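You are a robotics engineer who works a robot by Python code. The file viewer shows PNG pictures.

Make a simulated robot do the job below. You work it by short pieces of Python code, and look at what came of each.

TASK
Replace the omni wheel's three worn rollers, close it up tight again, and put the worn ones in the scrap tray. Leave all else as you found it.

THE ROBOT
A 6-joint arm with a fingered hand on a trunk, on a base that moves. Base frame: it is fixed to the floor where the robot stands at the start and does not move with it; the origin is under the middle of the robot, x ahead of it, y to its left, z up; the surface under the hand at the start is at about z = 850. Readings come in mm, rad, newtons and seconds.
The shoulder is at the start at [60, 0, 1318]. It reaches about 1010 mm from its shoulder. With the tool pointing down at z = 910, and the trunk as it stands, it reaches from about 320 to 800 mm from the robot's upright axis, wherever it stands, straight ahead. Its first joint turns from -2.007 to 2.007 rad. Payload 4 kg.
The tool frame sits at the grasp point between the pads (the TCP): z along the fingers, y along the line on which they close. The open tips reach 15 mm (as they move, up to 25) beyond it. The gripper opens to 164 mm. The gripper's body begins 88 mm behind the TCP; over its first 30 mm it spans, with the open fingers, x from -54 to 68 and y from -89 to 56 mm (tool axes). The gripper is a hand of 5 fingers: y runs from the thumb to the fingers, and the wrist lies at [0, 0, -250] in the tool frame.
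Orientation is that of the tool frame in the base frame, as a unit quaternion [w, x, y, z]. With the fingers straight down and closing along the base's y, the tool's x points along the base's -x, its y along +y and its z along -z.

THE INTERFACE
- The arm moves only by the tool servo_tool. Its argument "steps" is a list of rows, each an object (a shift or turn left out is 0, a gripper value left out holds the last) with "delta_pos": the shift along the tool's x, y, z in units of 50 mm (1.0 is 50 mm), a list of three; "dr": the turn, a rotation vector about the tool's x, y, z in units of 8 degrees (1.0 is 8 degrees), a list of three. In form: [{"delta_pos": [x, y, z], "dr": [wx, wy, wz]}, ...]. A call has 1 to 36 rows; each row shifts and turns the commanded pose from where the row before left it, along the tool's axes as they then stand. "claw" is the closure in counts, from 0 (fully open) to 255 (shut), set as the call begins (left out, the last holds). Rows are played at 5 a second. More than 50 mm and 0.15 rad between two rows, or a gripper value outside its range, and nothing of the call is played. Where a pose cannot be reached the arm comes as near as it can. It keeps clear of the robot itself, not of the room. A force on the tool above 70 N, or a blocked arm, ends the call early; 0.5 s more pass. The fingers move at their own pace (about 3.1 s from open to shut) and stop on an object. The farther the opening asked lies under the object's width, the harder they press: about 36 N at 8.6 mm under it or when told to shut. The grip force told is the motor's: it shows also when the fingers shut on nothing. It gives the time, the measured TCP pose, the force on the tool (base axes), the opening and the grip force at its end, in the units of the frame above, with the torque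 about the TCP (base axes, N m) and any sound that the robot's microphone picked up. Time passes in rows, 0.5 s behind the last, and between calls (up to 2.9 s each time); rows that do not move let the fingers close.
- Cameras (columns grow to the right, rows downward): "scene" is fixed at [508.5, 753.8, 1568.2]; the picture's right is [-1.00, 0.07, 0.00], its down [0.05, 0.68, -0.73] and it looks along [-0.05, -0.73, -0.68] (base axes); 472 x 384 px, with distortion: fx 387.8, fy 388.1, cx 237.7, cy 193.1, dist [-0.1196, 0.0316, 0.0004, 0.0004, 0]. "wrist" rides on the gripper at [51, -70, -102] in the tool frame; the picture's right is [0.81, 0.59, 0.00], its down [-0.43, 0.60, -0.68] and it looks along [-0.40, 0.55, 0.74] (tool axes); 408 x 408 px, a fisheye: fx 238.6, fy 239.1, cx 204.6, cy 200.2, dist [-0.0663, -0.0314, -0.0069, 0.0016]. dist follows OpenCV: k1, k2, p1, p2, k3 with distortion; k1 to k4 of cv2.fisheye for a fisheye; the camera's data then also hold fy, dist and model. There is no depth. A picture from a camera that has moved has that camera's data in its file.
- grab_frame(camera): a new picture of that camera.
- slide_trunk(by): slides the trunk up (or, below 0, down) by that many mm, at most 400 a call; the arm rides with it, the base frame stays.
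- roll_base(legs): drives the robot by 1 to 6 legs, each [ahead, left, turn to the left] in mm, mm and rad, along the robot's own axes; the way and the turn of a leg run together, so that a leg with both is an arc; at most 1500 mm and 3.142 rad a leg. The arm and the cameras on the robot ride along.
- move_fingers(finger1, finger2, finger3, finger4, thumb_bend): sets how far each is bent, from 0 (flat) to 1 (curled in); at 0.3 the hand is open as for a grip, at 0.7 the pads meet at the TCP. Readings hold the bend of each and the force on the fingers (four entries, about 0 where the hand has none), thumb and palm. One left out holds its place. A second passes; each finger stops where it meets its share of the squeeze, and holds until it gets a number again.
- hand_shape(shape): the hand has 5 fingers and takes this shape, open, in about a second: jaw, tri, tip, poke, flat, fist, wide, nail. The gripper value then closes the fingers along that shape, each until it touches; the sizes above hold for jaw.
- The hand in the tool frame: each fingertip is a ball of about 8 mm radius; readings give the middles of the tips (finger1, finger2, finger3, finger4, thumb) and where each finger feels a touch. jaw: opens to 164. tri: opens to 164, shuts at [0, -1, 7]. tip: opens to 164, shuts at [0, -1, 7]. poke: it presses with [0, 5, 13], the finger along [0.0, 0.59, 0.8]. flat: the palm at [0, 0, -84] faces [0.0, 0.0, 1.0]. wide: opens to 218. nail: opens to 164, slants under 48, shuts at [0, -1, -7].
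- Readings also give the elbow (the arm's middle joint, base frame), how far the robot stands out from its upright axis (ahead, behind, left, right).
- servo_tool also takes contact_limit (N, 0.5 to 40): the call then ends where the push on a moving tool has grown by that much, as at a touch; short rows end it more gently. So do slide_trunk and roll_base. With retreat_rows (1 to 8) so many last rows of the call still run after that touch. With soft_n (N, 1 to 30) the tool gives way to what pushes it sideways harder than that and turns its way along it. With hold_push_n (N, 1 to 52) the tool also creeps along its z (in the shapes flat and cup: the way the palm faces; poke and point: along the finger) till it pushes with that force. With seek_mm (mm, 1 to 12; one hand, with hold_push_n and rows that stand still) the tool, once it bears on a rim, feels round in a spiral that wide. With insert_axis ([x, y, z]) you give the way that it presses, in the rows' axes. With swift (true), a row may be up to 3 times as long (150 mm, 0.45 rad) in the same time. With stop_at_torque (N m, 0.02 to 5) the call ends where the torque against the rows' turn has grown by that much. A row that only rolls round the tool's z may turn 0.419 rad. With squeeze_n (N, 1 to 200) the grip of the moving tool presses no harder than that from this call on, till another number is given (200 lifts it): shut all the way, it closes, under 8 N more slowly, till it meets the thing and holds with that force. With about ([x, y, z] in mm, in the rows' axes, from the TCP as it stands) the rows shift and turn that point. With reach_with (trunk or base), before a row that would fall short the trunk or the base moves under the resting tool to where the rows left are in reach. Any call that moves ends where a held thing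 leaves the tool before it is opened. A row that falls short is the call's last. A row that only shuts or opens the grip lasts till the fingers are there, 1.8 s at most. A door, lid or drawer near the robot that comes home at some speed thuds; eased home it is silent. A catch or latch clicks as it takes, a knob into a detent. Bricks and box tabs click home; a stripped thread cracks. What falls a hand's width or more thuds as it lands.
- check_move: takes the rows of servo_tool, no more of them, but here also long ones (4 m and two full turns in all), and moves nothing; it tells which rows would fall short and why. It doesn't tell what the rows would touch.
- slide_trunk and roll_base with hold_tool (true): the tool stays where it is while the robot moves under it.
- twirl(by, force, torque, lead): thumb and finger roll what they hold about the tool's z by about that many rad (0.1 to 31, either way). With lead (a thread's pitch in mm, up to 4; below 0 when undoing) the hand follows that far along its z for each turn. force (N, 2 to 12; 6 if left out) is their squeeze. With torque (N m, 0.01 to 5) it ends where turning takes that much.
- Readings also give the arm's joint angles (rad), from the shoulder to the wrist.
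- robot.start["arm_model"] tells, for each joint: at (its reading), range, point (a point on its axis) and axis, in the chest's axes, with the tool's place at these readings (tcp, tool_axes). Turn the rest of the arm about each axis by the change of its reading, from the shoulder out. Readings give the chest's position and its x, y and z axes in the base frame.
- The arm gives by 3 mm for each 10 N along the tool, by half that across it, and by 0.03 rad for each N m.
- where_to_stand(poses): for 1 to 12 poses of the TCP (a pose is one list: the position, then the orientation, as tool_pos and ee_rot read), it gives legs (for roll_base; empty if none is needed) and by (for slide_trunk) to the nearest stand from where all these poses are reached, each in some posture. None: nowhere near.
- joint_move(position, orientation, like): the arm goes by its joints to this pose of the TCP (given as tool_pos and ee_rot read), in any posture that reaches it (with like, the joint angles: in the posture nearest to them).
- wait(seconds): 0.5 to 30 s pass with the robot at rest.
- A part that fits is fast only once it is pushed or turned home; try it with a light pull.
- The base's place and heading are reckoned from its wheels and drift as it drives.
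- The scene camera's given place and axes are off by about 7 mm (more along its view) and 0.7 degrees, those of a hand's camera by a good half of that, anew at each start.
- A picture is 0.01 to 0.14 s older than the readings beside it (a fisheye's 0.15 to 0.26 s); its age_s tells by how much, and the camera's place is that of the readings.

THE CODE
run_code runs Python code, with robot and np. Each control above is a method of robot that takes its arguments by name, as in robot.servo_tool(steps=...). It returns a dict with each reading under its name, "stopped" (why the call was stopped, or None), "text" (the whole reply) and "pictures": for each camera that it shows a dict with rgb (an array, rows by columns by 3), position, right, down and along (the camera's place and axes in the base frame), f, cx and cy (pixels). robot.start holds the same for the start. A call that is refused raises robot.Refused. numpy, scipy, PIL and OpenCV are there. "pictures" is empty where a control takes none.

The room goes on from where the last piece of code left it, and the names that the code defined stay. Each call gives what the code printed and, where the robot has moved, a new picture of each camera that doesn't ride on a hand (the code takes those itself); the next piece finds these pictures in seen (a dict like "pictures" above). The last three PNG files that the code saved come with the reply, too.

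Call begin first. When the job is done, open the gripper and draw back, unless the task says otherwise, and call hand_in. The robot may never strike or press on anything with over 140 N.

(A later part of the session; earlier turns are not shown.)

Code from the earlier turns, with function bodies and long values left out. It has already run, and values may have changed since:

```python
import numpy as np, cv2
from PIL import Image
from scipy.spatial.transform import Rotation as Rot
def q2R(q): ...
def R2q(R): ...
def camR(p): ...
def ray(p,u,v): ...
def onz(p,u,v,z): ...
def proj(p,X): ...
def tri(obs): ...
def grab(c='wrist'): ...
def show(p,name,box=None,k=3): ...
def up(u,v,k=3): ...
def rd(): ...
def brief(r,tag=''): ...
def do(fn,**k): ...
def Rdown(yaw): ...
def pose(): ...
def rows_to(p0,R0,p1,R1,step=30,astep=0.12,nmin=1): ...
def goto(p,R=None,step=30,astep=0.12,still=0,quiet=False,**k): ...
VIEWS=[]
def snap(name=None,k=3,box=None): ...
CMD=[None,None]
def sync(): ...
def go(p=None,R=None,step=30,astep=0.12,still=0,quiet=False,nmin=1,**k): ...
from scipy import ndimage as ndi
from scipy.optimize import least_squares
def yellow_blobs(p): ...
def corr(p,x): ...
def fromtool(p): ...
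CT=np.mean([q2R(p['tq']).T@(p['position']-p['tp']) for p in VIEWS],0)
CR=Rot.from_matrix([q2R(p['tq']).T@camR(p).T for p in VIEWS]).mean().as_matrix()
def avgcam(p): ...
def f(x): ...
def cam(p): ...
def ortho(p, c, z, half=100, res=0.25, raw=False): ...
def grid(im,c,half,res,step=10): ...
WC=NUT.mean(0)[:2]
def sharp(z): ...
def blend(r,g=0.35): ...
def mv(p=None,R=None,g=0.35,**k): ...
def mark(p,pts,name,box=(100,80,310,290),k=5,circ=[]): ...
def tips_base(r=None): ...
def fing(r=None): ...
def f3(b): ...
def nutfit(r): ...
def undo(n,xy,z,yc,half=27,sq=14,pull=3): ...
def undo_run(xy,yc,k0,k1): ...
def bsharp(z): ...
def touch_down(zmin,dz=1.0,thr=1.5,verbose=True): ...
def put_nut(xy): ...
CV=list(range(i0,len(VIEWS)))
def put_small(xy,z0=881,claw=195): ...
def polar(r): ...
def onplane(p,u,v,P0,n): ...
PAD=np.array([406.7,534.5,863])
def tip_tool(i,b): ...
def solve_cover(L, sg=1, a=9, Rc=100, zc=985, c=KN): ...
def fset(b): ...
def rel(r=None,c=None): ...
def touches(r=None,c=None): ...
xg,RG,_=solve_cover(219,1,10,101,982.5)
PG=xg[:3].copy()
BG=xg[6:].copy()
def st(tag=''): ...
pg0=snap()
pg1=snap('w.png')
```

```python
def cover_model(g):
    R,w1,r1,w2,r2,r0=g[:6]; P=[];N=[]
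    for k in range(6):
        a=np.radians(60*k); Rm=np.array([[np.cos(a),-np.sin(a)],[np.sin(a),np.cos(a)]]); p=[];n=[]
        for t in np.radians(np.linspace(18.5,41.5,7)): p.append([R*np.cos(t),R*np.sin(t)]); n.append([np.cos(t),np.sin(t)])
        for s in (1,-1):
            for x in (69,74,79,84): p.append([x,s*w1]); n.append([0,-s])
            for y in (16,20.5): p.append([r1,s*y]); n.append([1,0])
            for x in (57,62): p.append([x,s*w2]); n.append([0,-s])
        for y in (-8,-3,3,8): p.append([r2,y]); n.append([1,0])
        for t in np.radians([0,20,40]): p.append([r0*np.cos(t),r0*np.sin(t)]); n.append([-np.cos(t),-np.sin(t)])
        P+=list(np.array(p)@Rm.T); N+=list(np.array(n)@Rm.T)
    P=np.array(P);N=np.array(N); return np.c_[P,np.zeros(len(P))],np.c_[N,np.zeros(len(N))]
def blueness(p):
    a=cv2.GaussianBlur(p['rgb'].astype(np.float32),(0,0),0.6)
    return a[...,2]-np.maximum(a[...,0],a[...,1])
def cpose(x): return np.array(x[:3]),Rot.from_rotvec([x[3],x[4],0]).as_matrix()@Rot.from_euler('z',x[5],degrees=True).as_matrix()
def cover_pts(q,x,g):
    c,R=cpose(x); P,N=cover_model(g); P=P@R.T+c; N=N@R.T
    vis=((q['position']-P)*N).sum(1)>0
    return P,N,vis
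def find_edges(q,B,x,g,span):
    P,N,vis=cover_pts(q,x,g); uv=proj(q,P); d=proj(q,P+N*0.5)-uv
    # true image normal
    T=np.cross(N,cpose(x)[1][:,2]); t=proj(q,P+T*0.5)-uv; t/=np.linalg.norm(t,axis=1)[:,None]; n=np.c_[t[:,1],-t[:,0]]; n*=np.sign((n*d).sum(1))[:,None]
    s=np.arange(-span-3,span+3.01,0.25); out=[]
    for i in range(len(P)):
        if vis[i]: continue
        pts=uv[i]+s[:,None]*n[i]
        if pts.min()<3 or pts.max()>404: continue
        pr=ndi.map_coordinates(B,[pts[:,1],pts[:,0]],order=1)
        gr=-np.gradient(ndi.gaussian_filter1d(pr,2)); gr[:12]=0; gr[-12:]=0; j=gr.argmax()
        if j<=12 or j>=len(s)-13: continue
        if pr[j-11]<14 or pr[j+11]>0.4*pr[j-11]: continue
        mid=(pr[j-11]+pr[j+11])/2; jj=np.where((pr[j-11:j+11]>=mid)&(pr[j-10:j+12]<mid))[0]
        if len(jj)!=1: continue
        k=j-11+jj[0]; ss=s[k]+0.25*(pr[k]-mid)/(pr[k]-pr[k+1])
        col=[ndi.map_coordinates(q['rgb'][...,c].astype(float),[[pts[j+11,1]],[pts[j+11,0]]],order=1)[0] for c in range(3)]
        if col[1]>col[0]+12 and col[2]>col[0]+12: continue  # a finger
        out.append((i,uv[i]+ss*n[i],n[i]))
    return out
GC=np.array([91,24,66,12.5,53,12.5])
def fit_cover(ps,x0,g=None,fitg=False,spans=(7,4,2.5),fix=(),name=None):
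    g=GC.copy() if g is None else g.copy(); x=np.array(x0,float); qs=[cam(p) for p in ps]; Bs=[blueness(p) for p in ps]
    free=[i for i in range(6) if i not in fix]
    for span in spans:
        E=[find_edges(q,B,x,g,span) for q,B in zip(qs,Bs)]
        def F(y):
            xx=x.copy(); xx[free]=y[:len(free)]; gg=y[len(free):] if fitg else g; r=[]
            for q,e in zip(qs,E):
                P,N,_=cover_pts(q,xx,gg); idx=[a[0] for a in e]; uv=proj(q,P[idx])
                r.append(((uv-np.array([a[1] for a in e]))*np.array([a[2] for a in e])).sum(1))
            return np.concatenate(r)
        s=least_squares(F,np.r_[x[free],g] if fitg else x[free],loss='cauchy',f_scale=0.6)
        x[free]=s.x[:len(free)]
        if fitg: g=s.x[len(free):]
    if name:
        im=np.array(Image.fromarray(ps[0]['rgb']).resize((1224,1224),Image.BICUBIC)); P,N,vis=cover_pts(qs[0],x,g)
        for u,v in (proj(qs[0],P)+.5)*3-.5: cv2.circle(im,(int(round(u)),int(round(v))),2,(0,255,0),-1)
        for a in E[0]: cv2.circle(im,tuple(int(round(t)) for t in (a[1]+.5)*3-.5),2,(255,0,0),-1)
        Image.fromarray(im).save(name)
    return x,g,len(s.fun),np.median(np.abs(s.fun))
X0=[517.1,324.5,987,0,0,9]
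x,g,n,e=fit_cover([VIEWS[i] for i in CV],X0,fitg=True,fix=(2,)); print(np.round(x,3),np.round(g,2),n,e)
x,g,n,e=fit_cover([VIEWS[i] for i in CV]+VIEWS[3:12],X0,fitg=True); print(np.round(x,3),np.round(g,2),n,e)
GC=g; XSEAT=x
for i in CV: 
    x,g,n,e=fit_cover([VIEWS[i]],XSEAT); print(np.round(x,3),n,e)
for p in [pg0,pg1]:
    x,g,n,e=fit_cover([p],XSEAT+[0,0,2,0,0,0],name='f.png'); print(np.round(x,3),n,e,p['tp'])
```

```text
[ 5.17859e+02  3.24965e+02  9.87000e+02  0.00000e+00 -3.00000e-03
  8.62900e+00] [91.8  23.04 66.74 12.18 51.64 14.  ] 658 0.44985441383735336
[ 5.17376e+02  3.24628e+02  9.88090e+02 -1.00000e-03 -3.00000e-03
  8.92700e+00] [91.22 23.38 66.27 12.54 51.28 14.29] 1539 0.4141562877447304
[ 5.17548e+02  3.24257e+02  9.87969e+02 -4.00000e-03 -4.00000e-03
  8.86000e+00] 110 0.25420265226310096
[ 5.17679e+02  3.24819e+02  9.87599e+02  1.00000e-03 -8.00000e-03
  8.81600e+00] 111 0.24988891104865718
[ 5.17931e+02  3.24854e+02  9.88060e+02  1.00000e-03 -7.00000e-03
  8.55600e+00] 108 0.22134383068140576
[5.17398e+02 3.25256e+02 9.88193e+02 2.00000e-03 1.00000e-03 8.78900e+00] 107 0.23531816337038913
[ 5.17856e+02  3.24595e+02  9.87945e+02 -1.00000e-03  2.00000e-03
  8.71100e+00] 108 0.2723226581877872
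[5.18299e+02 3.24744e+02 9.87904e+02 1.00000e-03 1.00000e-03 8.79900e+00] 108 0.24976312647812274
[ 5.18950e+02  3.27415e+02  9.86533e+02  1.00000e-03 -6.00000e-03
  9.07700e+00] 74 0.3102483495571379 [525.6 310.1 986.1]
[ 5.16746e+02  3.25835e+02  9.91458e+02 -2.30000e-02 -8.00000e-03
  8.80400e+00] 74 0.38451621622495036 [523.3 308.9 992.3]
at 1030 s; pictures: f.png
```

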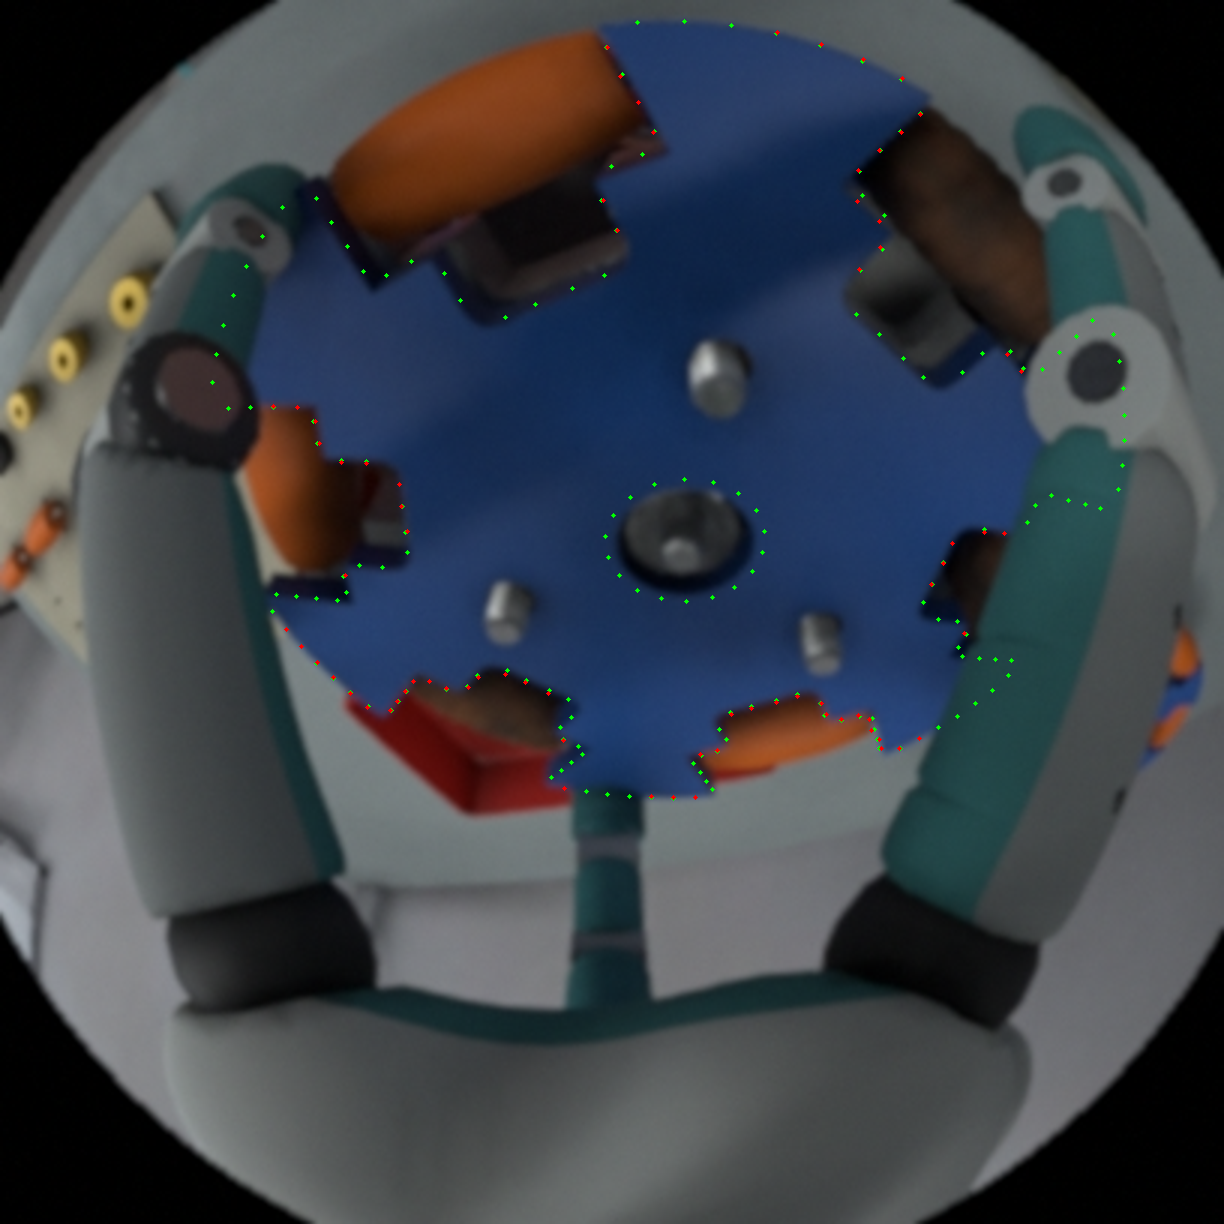

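```python
np.set_printoptions(suppress=True,linewidth=200)
GC[5]=12.3
def x_from(c,R):
    yaw=np.degrees(np.arctan2(R[1,0],R[0,0])); rv=Rot.from_matrix(R@Rot.from_euler('z',yaw,degrees=True).as_matrix().T).as_rotvec()
    return np.r_[c,rv[0],rv[1],yaw]
def toolpose(p):
    q=avgcam(p); R=camR(q).T@CR.T; return q['position']-R@CT,R
def inhand(p,x):
    tp,R=toolpose(p); c,Rc=cpose(x); return R.T@(c-tp),R.T@Rc
def predict(p,h):
    tp,R=toolpose(p); return x_from(tp+R@h[0],R@h[1])
HC=inhand(pg1,x)
def track(name=None,tag=''):
    global HC
    p=snap(); x,_,n,e=fit_cover([p],predict(p,HC),name=name); HC=inhand(p,x); r=rd()
    print(tag,'cover',np.round(x,3),n,'%.2f'%e,'in hand',np.round(HC[0],1),np.round(HC[1][:,2],3),'F',r['mean force'],'ff',r['finger forces'])
    return x
for dz in [12,14.5,17,19.5,22]:
    r=go(PG+[0,0,dz],RG,still=1,quiet=True); x=track('f.png',dz); touches()
    if r['stopped'] or abs(rd()['mean force'][2])>6 or np.hypot(x[3],x[4])>0.09: break
```

```text
12 cover [516.768 325.196 993.522  -0.021  -0.007   8.799] 83 0.38 in hand [17.7 -0.4 -1.5] [-0.059  0.008 -0.998] F [0.74, -3.89, -2.5] ff [0.0, 8.2, 6.0, 0.0, 14.0, 0.1]
    touch f1 r91.8 a49.0 z994.1 | f2 r90.7 a335.5 z993.5 | f4 r90.3 a211.0 z995.7
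14.5 cover [517.132 326.292 995.13   -0.024  -0.008   8.953] 81 0.37 in hand [18.1 -0.6 -1.5] [-0.057  0.009 -0.998] F [-0.54, -3.08, -2.4] ff [0.1, 8.4, 5.3, 0.1, 14.0, 0.1]
    touch f1 r93.2 a48.9 z993.3 | f2 r92.4 a336.0 z993.6 | f4 r90.6 a210.8 z996.3
17 cover [517.163 325.818 999.071  -0.024  -0.008   8.925] 81 0.34 in hand [18.1 -0.5 -1.4] [-0.056  0.009 -0.998] F [-0.07, -3.04, -2.0] ff [0.0, 8.5, 5.7, 0.0, 13.7, 0.0]
    touch f1 r92.7 a49.6 z998.4 | f2 r90.6 a336.3 z999.2 | f4 r89.8 a210.4 z1000.7
19.5 cover [ 517.094  326.015 1001.163   -0.026   -0.009    9.063] 80 0.31 in hand [18.2 -0.5 -1.2] [-0.055  0.009 -0.998] F [0.49, -2.76, -2.39] ff [0.1, 8.3, 5.6, 0.1, 13.7, 0.0]
    touch f1 r92.7 a49.7 z999.5 | f2 r91.1 a336.3 z1001.1 | f4 r90.2 a211.7 z1002.9
22 cover [ 517.18   325.732 1004.274   -0.025   -0.006    8.912] 81 0.31 in hand [18.2 -0.5 -1.2] [-0.055  0.01  -0.998] F [-0.19, -2.92, -2.1] ff [0.1, 8.3, 5.6, 0.0, 13.7, 0.0]
    touch f1 r94.2 a49.1 z1004.1 | f2 r93.1 a336.4 z1005.4 | f4 r90.0 a211.5 z1006.3
at 1036 s; pictures: scene, f.png
```

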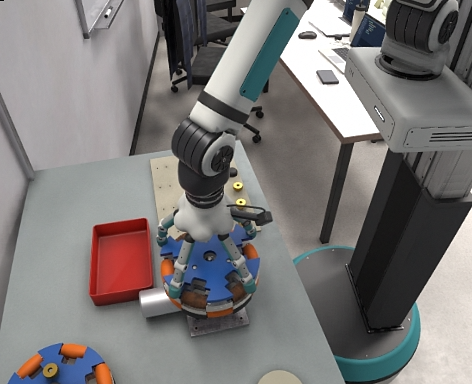

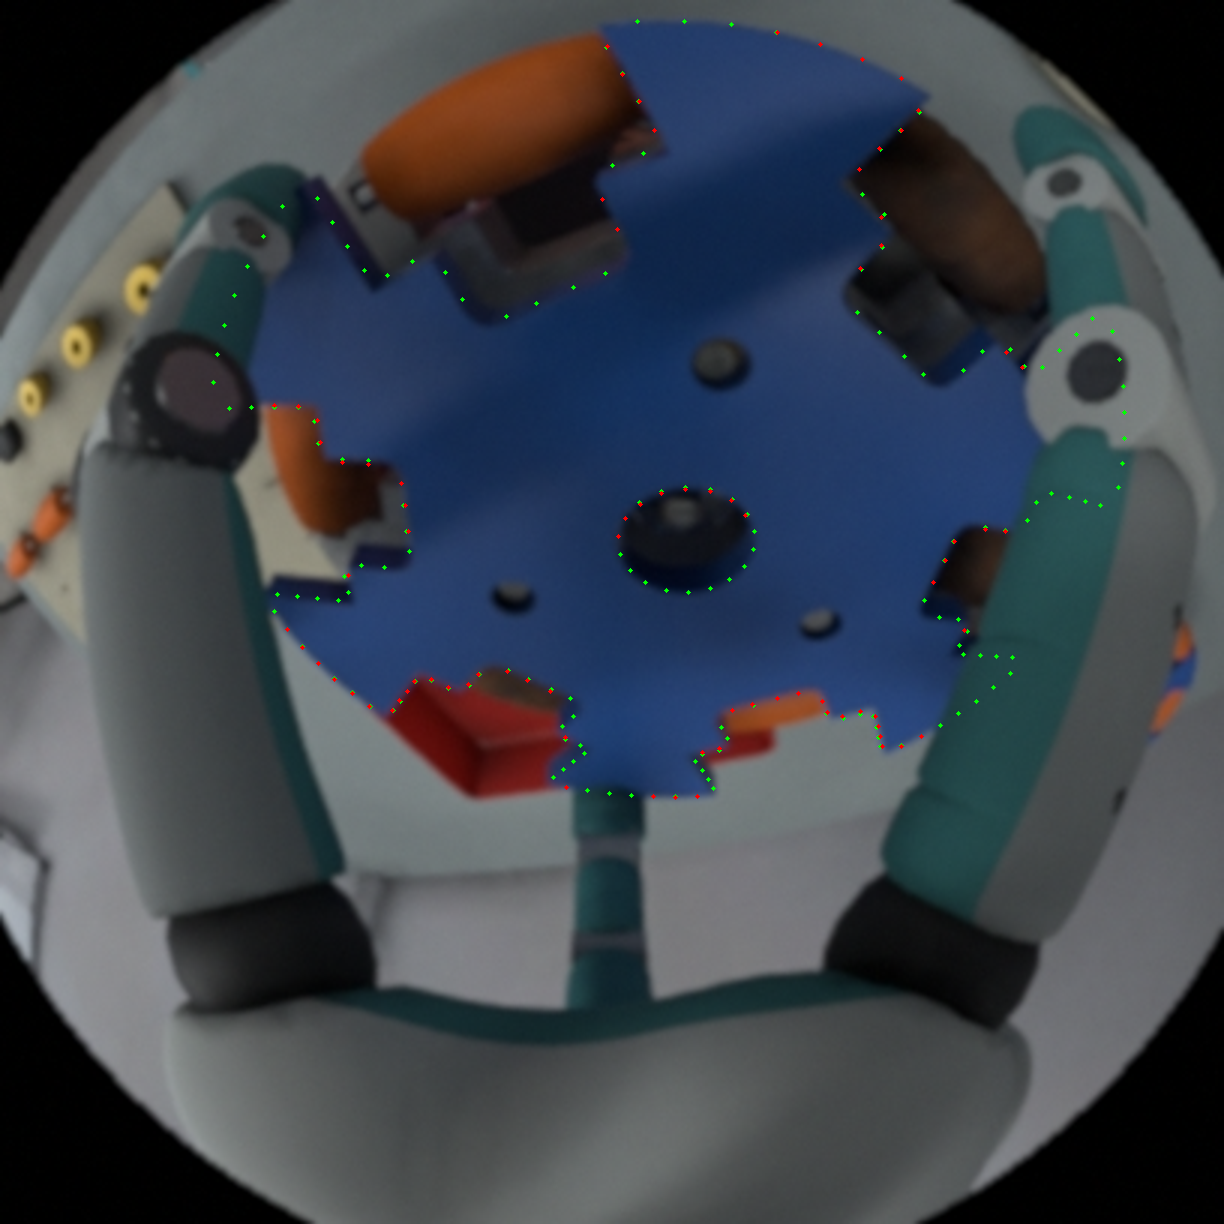

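```python
r=go(PG+[0,-1.5,22],RG,still=1,quiet=True); x=track(None,'shift')
for dz in [25,28,32]:
    r=go(PG+[0,-1.5,dz],RG,still=1,quiet=True); x=track(None,dz)
for i in range(3):
    do('wait',seconds=4); x=track('f.png','wait'); touches()
```

```text
shift cover [ 517.171  325.675 1004.435   -0.025   -0.008    8.921] 81 0.31 in hand [18.4 -0.4 -1.2] [-0.055  0.009 -0.998] F [0.11, -1.6, -2.13] ff [0.1, 8.7, 5.3, 0.0, 13.5, 0.0]
25 cover [ 517.357  325.534 1006.573   -0.027   -0.01     9.03 ] 81 0.30 in hand [18.5 -0.4 -1.2] [-0.053  0.01  -0.999] F [0.14, -1.26, -1.67] ff [0.0, 8.7, 5.3, 0.1, 13.2, 0.0]
28 cover [ 517.168  327.269 1009.787   -0.029   -0.008    9.028] 83 0.46 in hand [18.7 -0.2 -1. ] [-0.052  0.01  -0.999] F [0.07, -0.05, -1.07] ff [0.1, 9.0, 5.3, 0.0, 13.0, 0.0]
32 cover [ 516.881  326.459 1014.184   -0.026   -0.009    8.994] 83 0.44 in hand [18.7 -0.2 -1.2] [-0.055  0.009 -0.998] F [0.15, 0.24, -1.54] ff [0.0, 8.9, 5.3, 0.0, 13.1, 0.1]
wait cover [ 516.865  326.484 1014.147   -0.026   -0.01     9.004] 84 0.41 in hand [18.7 -0.2 -1.1] [-0.054  0.008 -0.999] F [0.05, -0.15, -1.9] ff [0.0, 8.8, 5.3, 0.0, 13.1, 0.0]
    touch f1 r92.7 a49.9 z1012.9 | f2 r90.0 a336.3 z1015.7 | f4 r91.0 a211.1 z1015.2
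wait cover [ 516.911  326.436 1014.151   -0.026   -0.008    8.994] 82 0.44 in hand [18.7 -0.2 -1.1] [-0.055  0.01  -0.998] F [-0.17, -0.15, -1.7] ff [0.1, 8.9, 5.4, 0.1, 13.1, 0.1]
    touch f1 r91.8 a49.9 z1012.7 | f2 r91.0 a336.3 z1014.4 | f4 r91.6 a211.2 z1015.8
wait cover [ 516.9    326.45  1014.149   -0.027   -0.009    8.99 ] 82 0.42 in hand [18.7 -0.2 -1.1] [-0.054  0.01  -0.998] F [-0.13, 0.05, -1.59] ff [0.0, 8.9, 5.3, 0.0, 13.0, 0.0]
    touch f1 r92.0 a49.5 z1013.2 | f2 r89.8 a335.9 z1014.1 | f4 r90.6 a211.1 z1016.4
at 1054 s; pictures: scene, f.png
```

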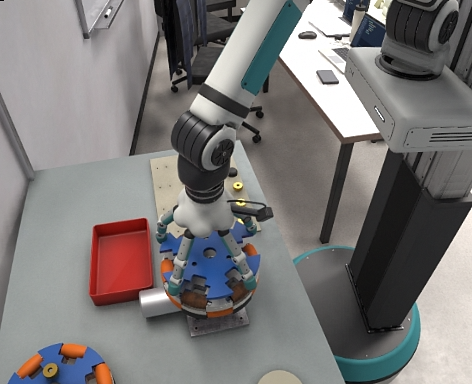

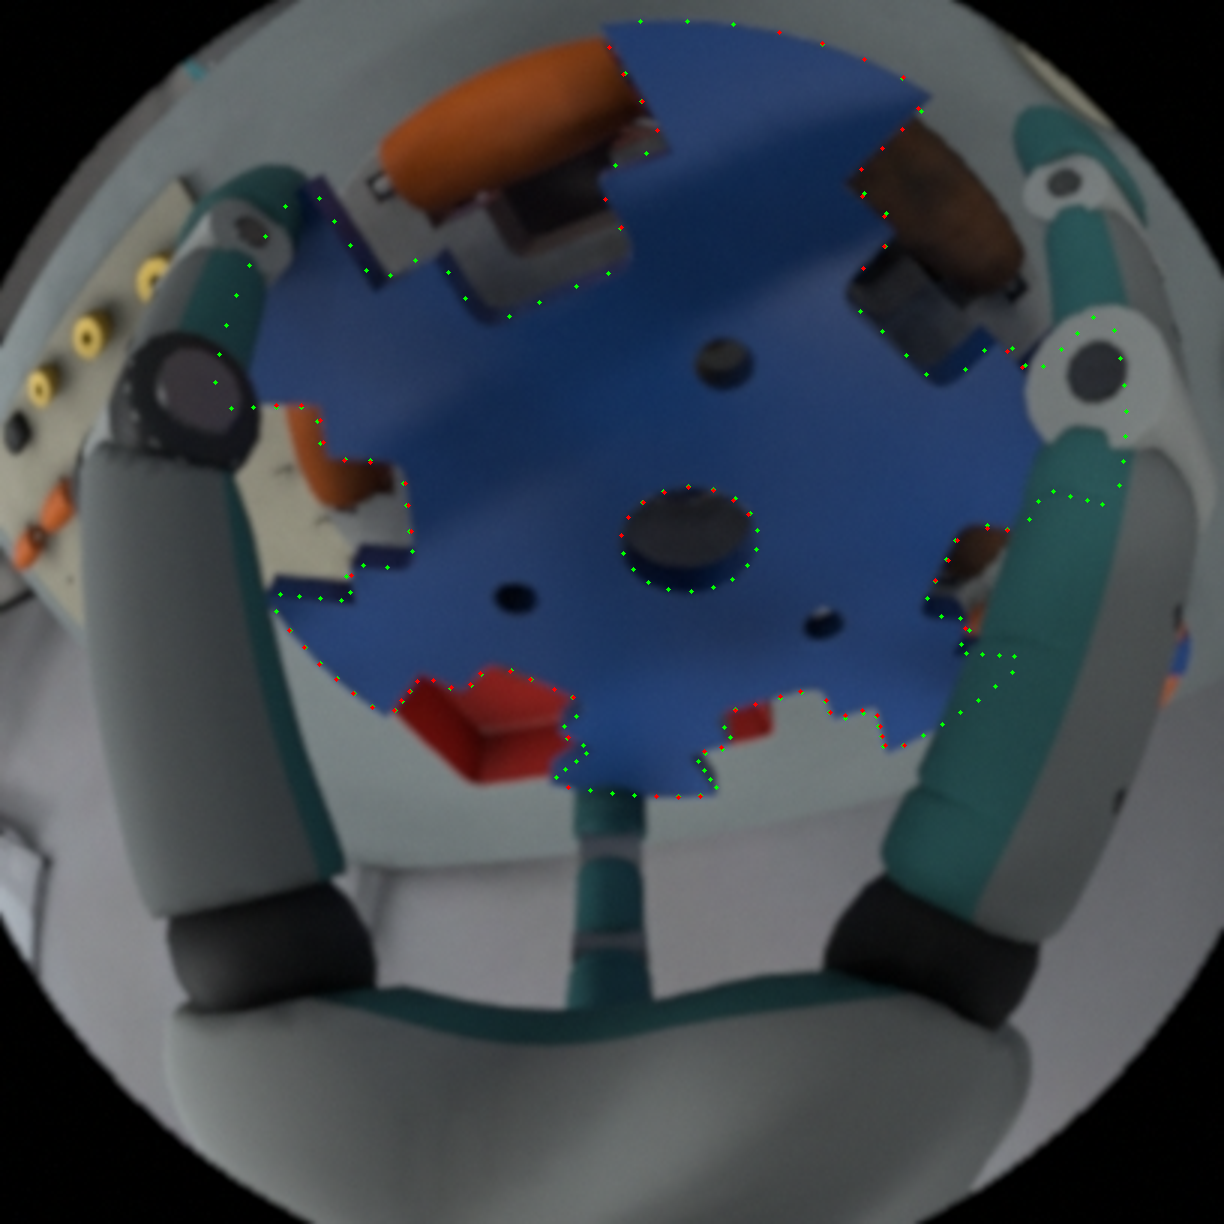

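```python
def tool_for(x):
    c,Rc=cpose(x); R=Rc@HC[1].T; return c-R@HC[0],R
P,R=tool_for([517.4,324.6,1030,0,0,8.9]); mv(P,R,step=5); x=track(None,'up')
P,R=tool_for([PAD[0],PAD[1],1030,0,0,8.9]); mv(P,R,step=10); x=track(None,'over')
P,R=tool_for([PAD[0],PAD[1],900,0,0,8.9]); mv(P,R,step=10); x=track(None,'down')
P,R=tool_for([PAD[0],PAD[1],880,0,0,8.9]); mv(P,R,step=5); x=track('f.png','near'); rel(c=PAD)
show(grab('scene'),'s.png',(140,210,360,384),5)
```

```text
cmd [ 524.1  307.1 1029.9] t 1054.7 pos [ 524.3  307.5 1030. ] yaw -69.5 zax [ 0.032 -0.044 -0.998] F [ 0.1 -0.1 -1.1] M [-0.06 -0.03  0.01] w 109.6 g 13.6 ff [0.1, 8.9, 5.3, 0.0, 12.9, 0.0] stop None 
up cover [ 518.01   324.499 1029.168   -0.006   -0.01     8.997] 83 0.27 in hand [18.8 -0.2 -0.6] [-0.046  0.007 -0.999] F [0.15, 0.38, -1.59] ff [0.0, 8.9, 5.3, 0.1, 13.1, 0.1]
cmd [ 413.4  517.  1030.3] t 1060.4 pos [ 413.3  518.5 1030. ] yaw -69.6 zax [ 0.022 -0.045 -0.999] F [ 0.8  0.6 -0.9] M [-0.04 -0.01 -0.02] w 109.6 g 13.8 ff [0.0, 8.9, 5.4, 0.0, 12.9, 0.0] stop None 
over cover [ 405.425  535.605 1028.774   -0.006   -0.006    8.747] 77 0.48 in hand [18.8 -0.4 -0.6] [-0.041  0.003 -0.999] F [-0.04, -0.31, -1.86] ff [0.1, 9.0, 5.4, 0.0, 12.9, 0.0]
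cmd [413.7 517.  900.1] t 1064.1 pos [413.1 518.1 898.1] yaw -69.5 zax [ 0.021 -0.036 -0.999] F [-0.2  0.3 -1.9] M [-0.03  0.    0.01] w 109.6 g 13.6 ff [0.0, 8.7, 5.4, 0.1, 12.8, 0.0] stop None 
down cover [405.181 533.473 898.98   -0.004  -0.002   8.94 ] 78 0.36 in hand [19.1 -0.2 -0.4] [-0.039  0.008 -0.999] F [-0.17, 0.05, -1.88] ff [0.0, 8.7, 5.4, 0.0, 12.7, 0.1]
cmd [413.5 516.6 880.4] t 1065.7 pos [412.8 515.5 879.3] yaw -69.5 zax [ 0.022 -0.032 -0.999] F [-0.7  0.2 -1.8] M [ 0.02 -0.02 -0.03] w 109.6 g 13.8 ff [0.0, 8.7, 5.4, 0.0, 12.7, 0.1] stop None 
near cover [405.712 532.624 878.651   0.003   0.001   8.977] 77 0.29 in hand [19.2 -0.2 -0.6] [-0.042  0.009 -0.999] F [-0.32, 0.1, -1.78] ff [0.1, 8.7, 5.3, 0.0, 12.9, 0.0]
    r98.0 a133.0 z885.9 | r93.9 a48.1 z877.6 | r93.9 a334.0 z875.6 | r137.1 a274.1 z894.8 | r94.6 a212.5 z874.0
at 1066 s; pictures: scene, f.png, s.png
```

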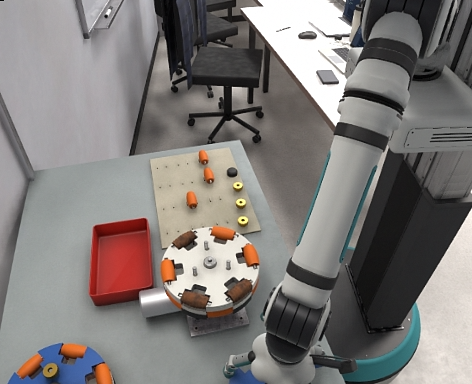

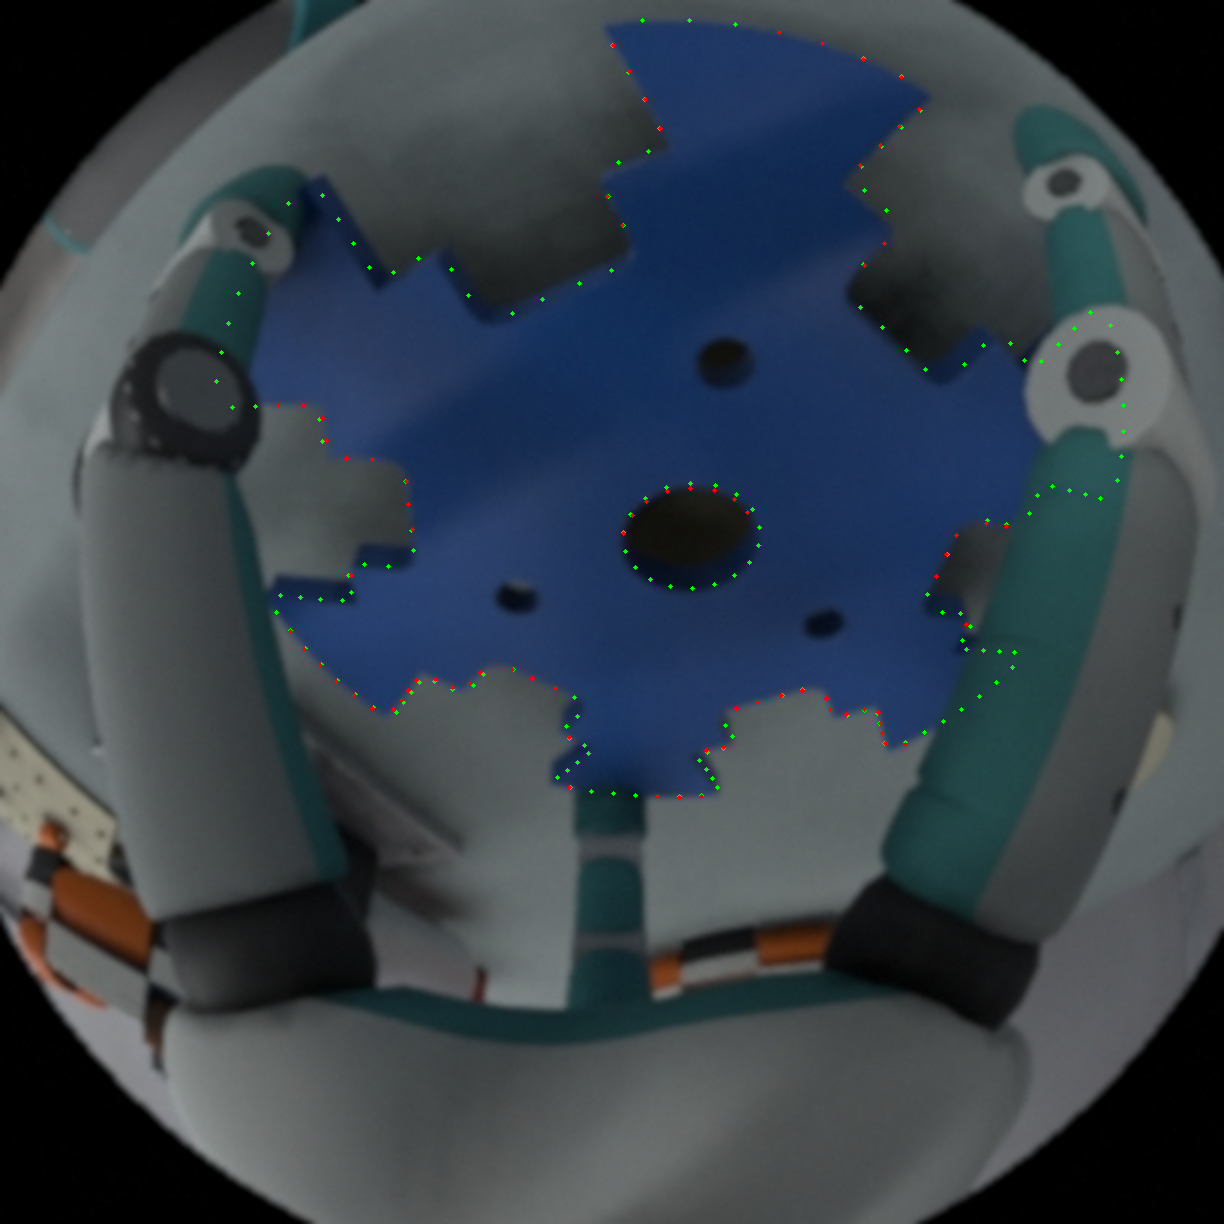

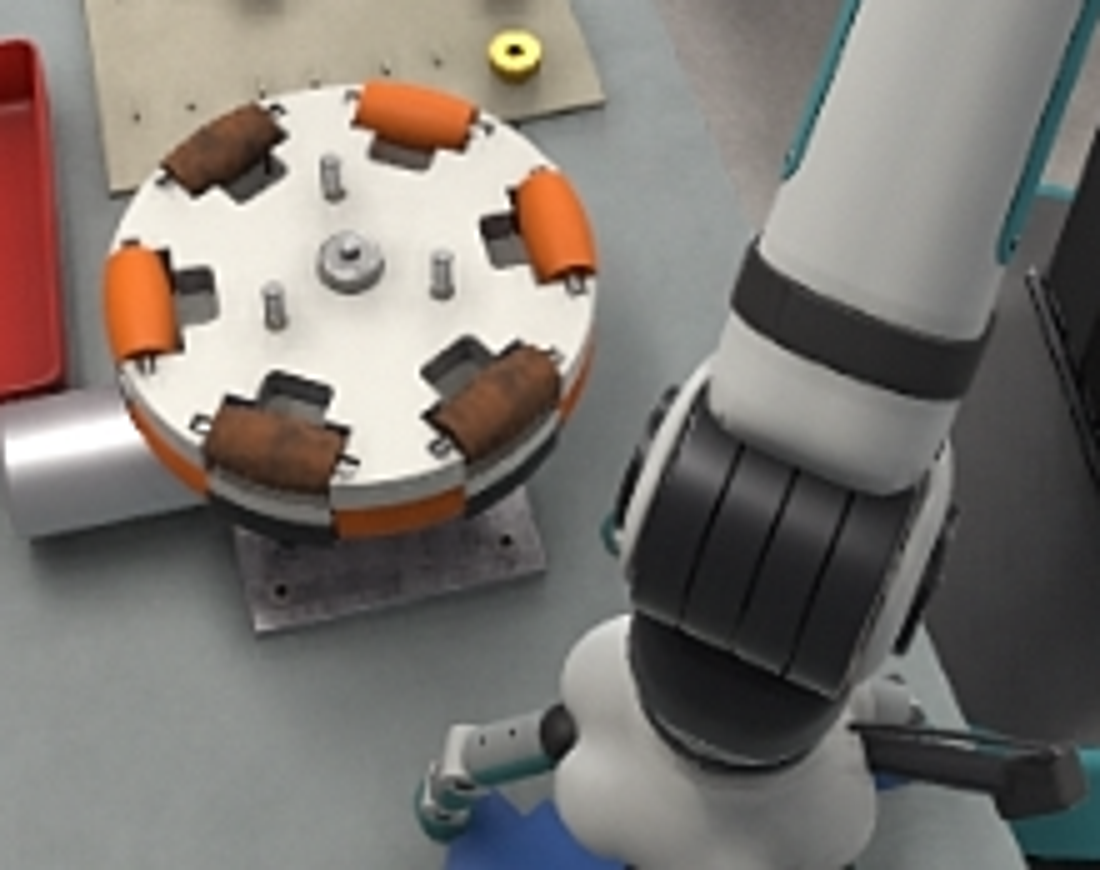

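```python
go(CMD[0]+[0.5,1,-5],None,step=2,quiet=True)
touch_down(860,1.2,0.0)
x=track(None,'touch')
```

```text
cmd 873.8 [413.3, 518.8, 874.3] [-0.24  0.24 -1.92] [0.6, 0.9, -2.1]  
   cmd 872.6 [414.8, 516.1, 871.6] [-0.07 -0.01 -1.34] [0.8, -0.5, -2.1]  
   cmd 871.4 [413.8, 517.5, 871.6] [-0.17  0.08 -0.17] [-0.2, -0.5, 0.3]  
   cmd 870.2 [413.9, 517.6, 871.2] [-0.2  -0.81  2.65] [0.6, -0.3, 3.0]  
touch cover [406.789 535.085 870.953  -0.004  -0.005   8.967] 78 0.27 in hand [19.1 -0.2 -0.9] [-0.035  0.008 -0.999] F [-0.36, -0.47, 2.47] ff [0.1, 8.7, 5.1, 0.0, 13.1, 0.1]
at 1070 s; pictures: scene
```

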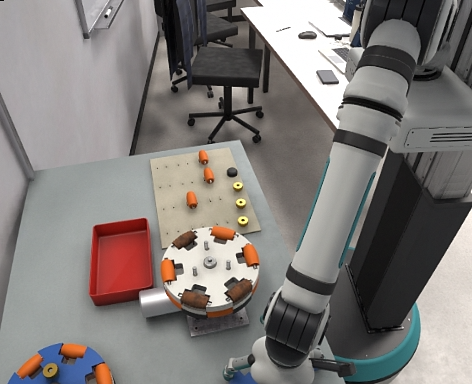

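```python
r=fset(BG-0.07); brief(r); r=fset(BG-0.07); brief(r); rel(c=PAD)
x=track(None,'open')
mv(CMD[0]+[0,0,30],None,step=6)
p=snap(); XPAD,_,n,e=fit_cover([p],x); print(XPAD,n,e)
mv([420,520,1070],-70,step=25,quiet=True)
do('hand_shape',shape='jaw')
i0=len(VIEWS)
for yaw,off,z in [(-60,(-10,-15),1035),(0,(-10,-15),1035),(60,(-10,-15),1035),(20,(20,25),1035),(-40,(20,25),1035),(-100,(20,25),1035),(-120,(-10,-15),1035),(-180,(-10,-15),1035),(-160,(20,25),1035)]:
    o=Rot.from_euler('z',yaw,degrees=True).apply([off[0],off[1],0])
    mv(np.r_[WC,z]+o,yaw,quiet=True); snap()
OV=list(range(i0,len(VIEWS)))
Image.fromarray(np.vstack([np.hstack([VIEWS[i]['rgb'] for i in OV[k*3:k*3+3]]) for k in range(3)])).save('m.png')
st_=np.array([ortho(VIEWS[i],WC,981,100,0.18) for i in OV])
Image.fromarray(grid(np.clip(np.median(st_,0)*1.4,0,255).astype(np.uint8),WC,100,0.18)).save('o.png')
```

```text
t 1071.5 pos [413.  517.3 870.1] yaw -69.5 zax [ 0.022 -0.032 -0.999] F [ 0.   0.4 -0.3] M [ 0.01 -0.02  0.05] w 118.8 g 0.1 ff [0.1, 0.0, 0.0, 0.0, 0.0, 0.0] stop None 
 t 1072.4 pos [413.  517.3 870.1] yaw -69.5 zax [ 0.022 -0.032 -0.999] F [-0.2  0.3 -0.8] M [0.01 0.   0.  ] w 118.4 g 0.0 ff [0.0, 0.1, 0.0, 0.0, 0.1, 0.0] stop None 
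    r99.3 a132.2 z876.5 | r106.2 a48.6 z877.7 | r109.9 a336.9 z870.9 | r135.2 a274.3 z885.4 | r112.5 a209.8 z875.1
open cover [405.973 534.46  870.932  -0.     -0.004   8.883] 81 0.30 in hand [18.9 -0.5 -1.9] [-0.036  0.005 -0.999] F [-0.41, 0.01, 0.41] ff [0.0, 0.0, 0.0, 0.0, 0.0, 0.0]
cmd [413.8 517.2 900.2] t 1074.3 pos [413.8 515.5 901.1] yaw -69.5 zax [ 0.022 -0.032 -0.999] F [-0.2  0.9  0.9] M [ 0.   -0.01 -0.01] w 118.4 g 0.0 ff [0.0, 0.0, 0.0, 0.0, 0.0, 0.1] stop None 
[407.25620175 534.15822042 871.40909654  -0.00053056  -0.00704274   8.94312707] 101 0.27427834457443045
at 1099 s; pictures: scene, m.png, o.png
```

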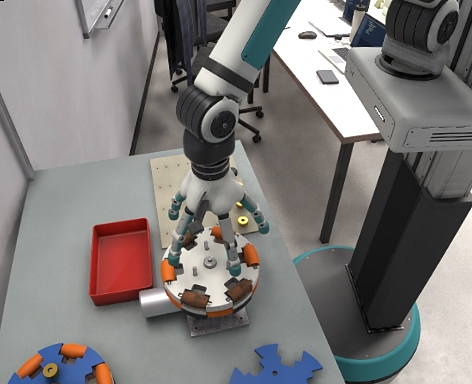

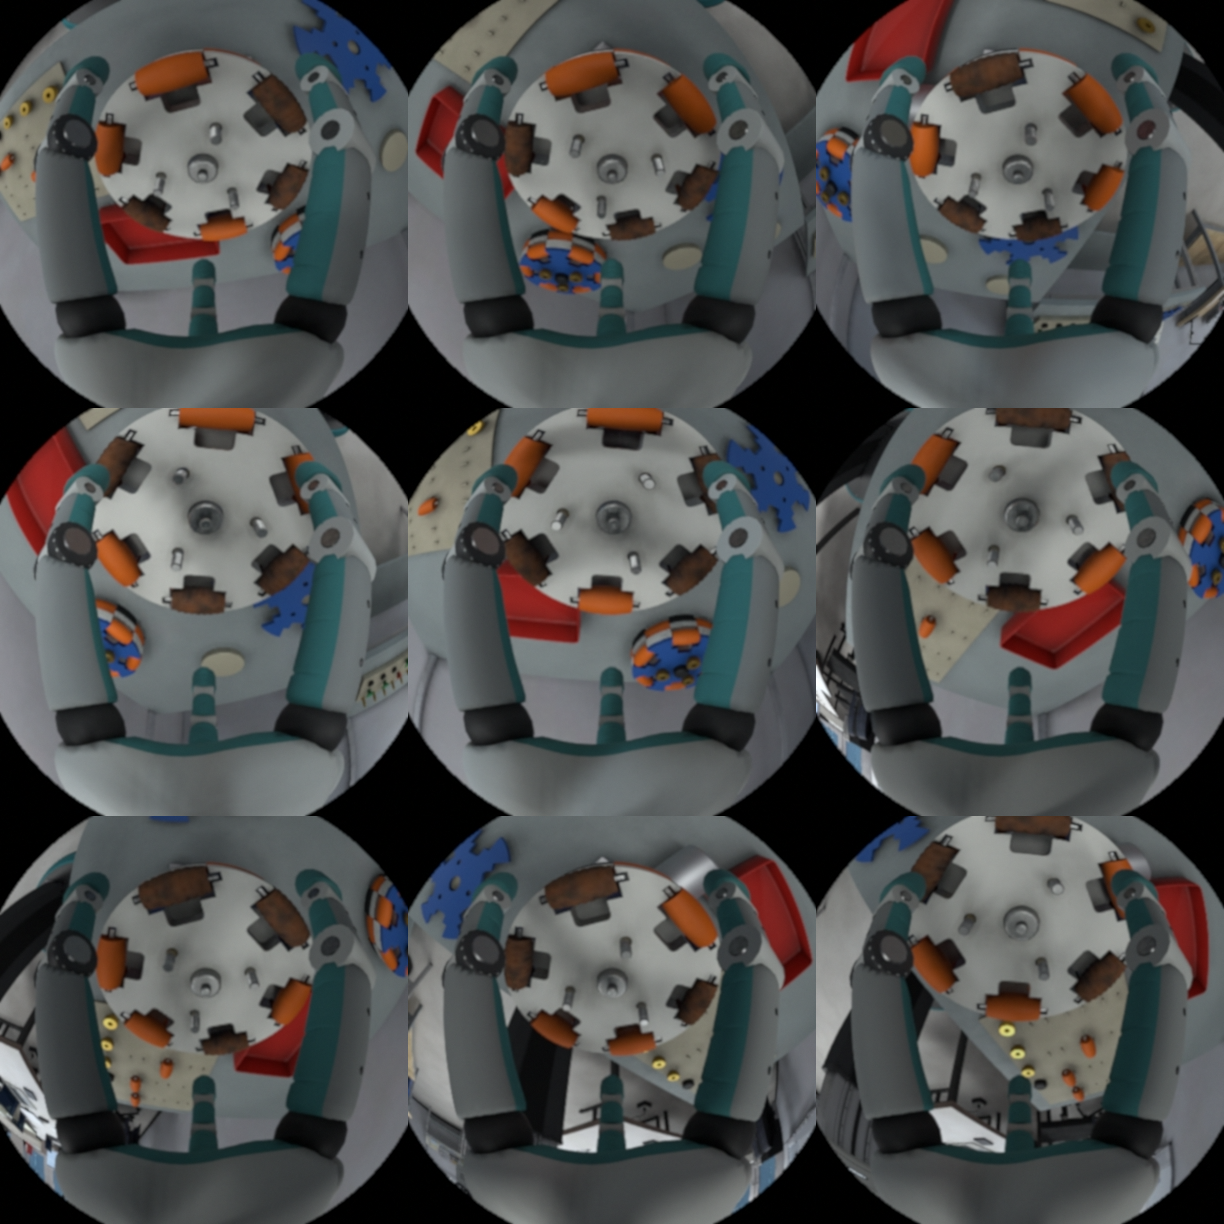

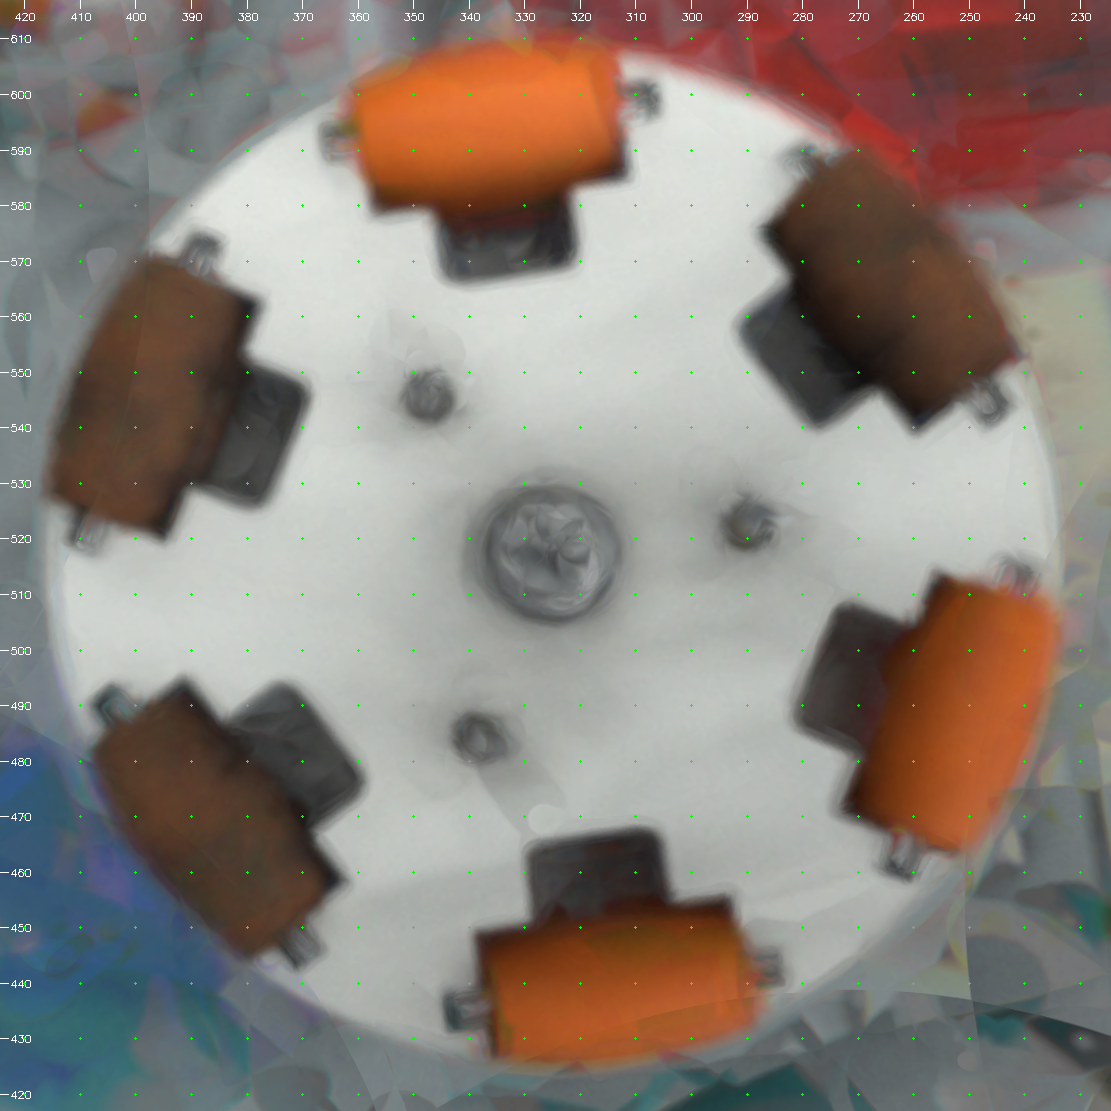

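```python
WC=np.array([517.3,324.6]); A0=8.9
def er(a): return np.array([np.cos(np.radians(a)),np.sin(np.radians(a)),0.])
def slot(a,z=979,r=79.5): return np.r_[WC,z]+r*er(a)
def ortho_r(p,c,a,hx=45,hy=35,res=0.1):
    # picture: up = outward at angle a; right = clockwise tangent
    q=cam(p); U,V=np.meshgrid((np.arange(int(2*hx/res))+.5)*res-hx,(np.arange(int(2*hy/res))+.5)*res-hy)
    X=np.array(c)+U.ravel()[:,None]*er(a-90)-V.ravel()[:,None]*er(a)
    uv=proj(q,X).astype(np.float32).reshape(U.shape+(2,))
    im=cv2.remap(p['rgb'],uv[...,0],uv[...,1],cv2.INTER_CUBIC)
    im=np.clip(im*1.5,0,255).astype(np.uint8)
    for u in range(-40,41,5):
        for v in range(-30,31,5):
            if abs(u)<hx and abs(v)<hy: cv2.circle(im,(int((u+hx)/res),int((v+hy)/res)),2 if (u%10==0 and v%10==0) else 1,(0,255,0) if (u and v) else (0,255,255),-1)
    return im
a=A0+300; ims=[]; i0=len(VIEWS)
for yaw,off in [(-165,(20,25)),(-75,(20,25)),(15,(20,25))]:
    o=Rot.from_euler('z',yaw,degrees=True).apply([off[0],off[1],0])
    mv(slot(a,1022)+o,yaw,quiet=True); p=snap(); ims.append(ortho_r(p,slot(a,981),a,res=0.15)); print(np.round([(cam(p)['position']-slot(a,981))@v for v in (er(a),er(a-90),[0,0,1])],1))
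RV=list(range(i0,len(VIEWS)))
Image.fromarray(np.vstack([np.hstack(ims[:2]),np.hstack([ims[2],ims[2]*0])])).save('m.png')
```

```text
[-28.7 -48.8 142.2]
[-50.3  30.3 142.3]
[ 26.6  50.4 141.7]
at 1108 s; pictures: scene, m.png
```

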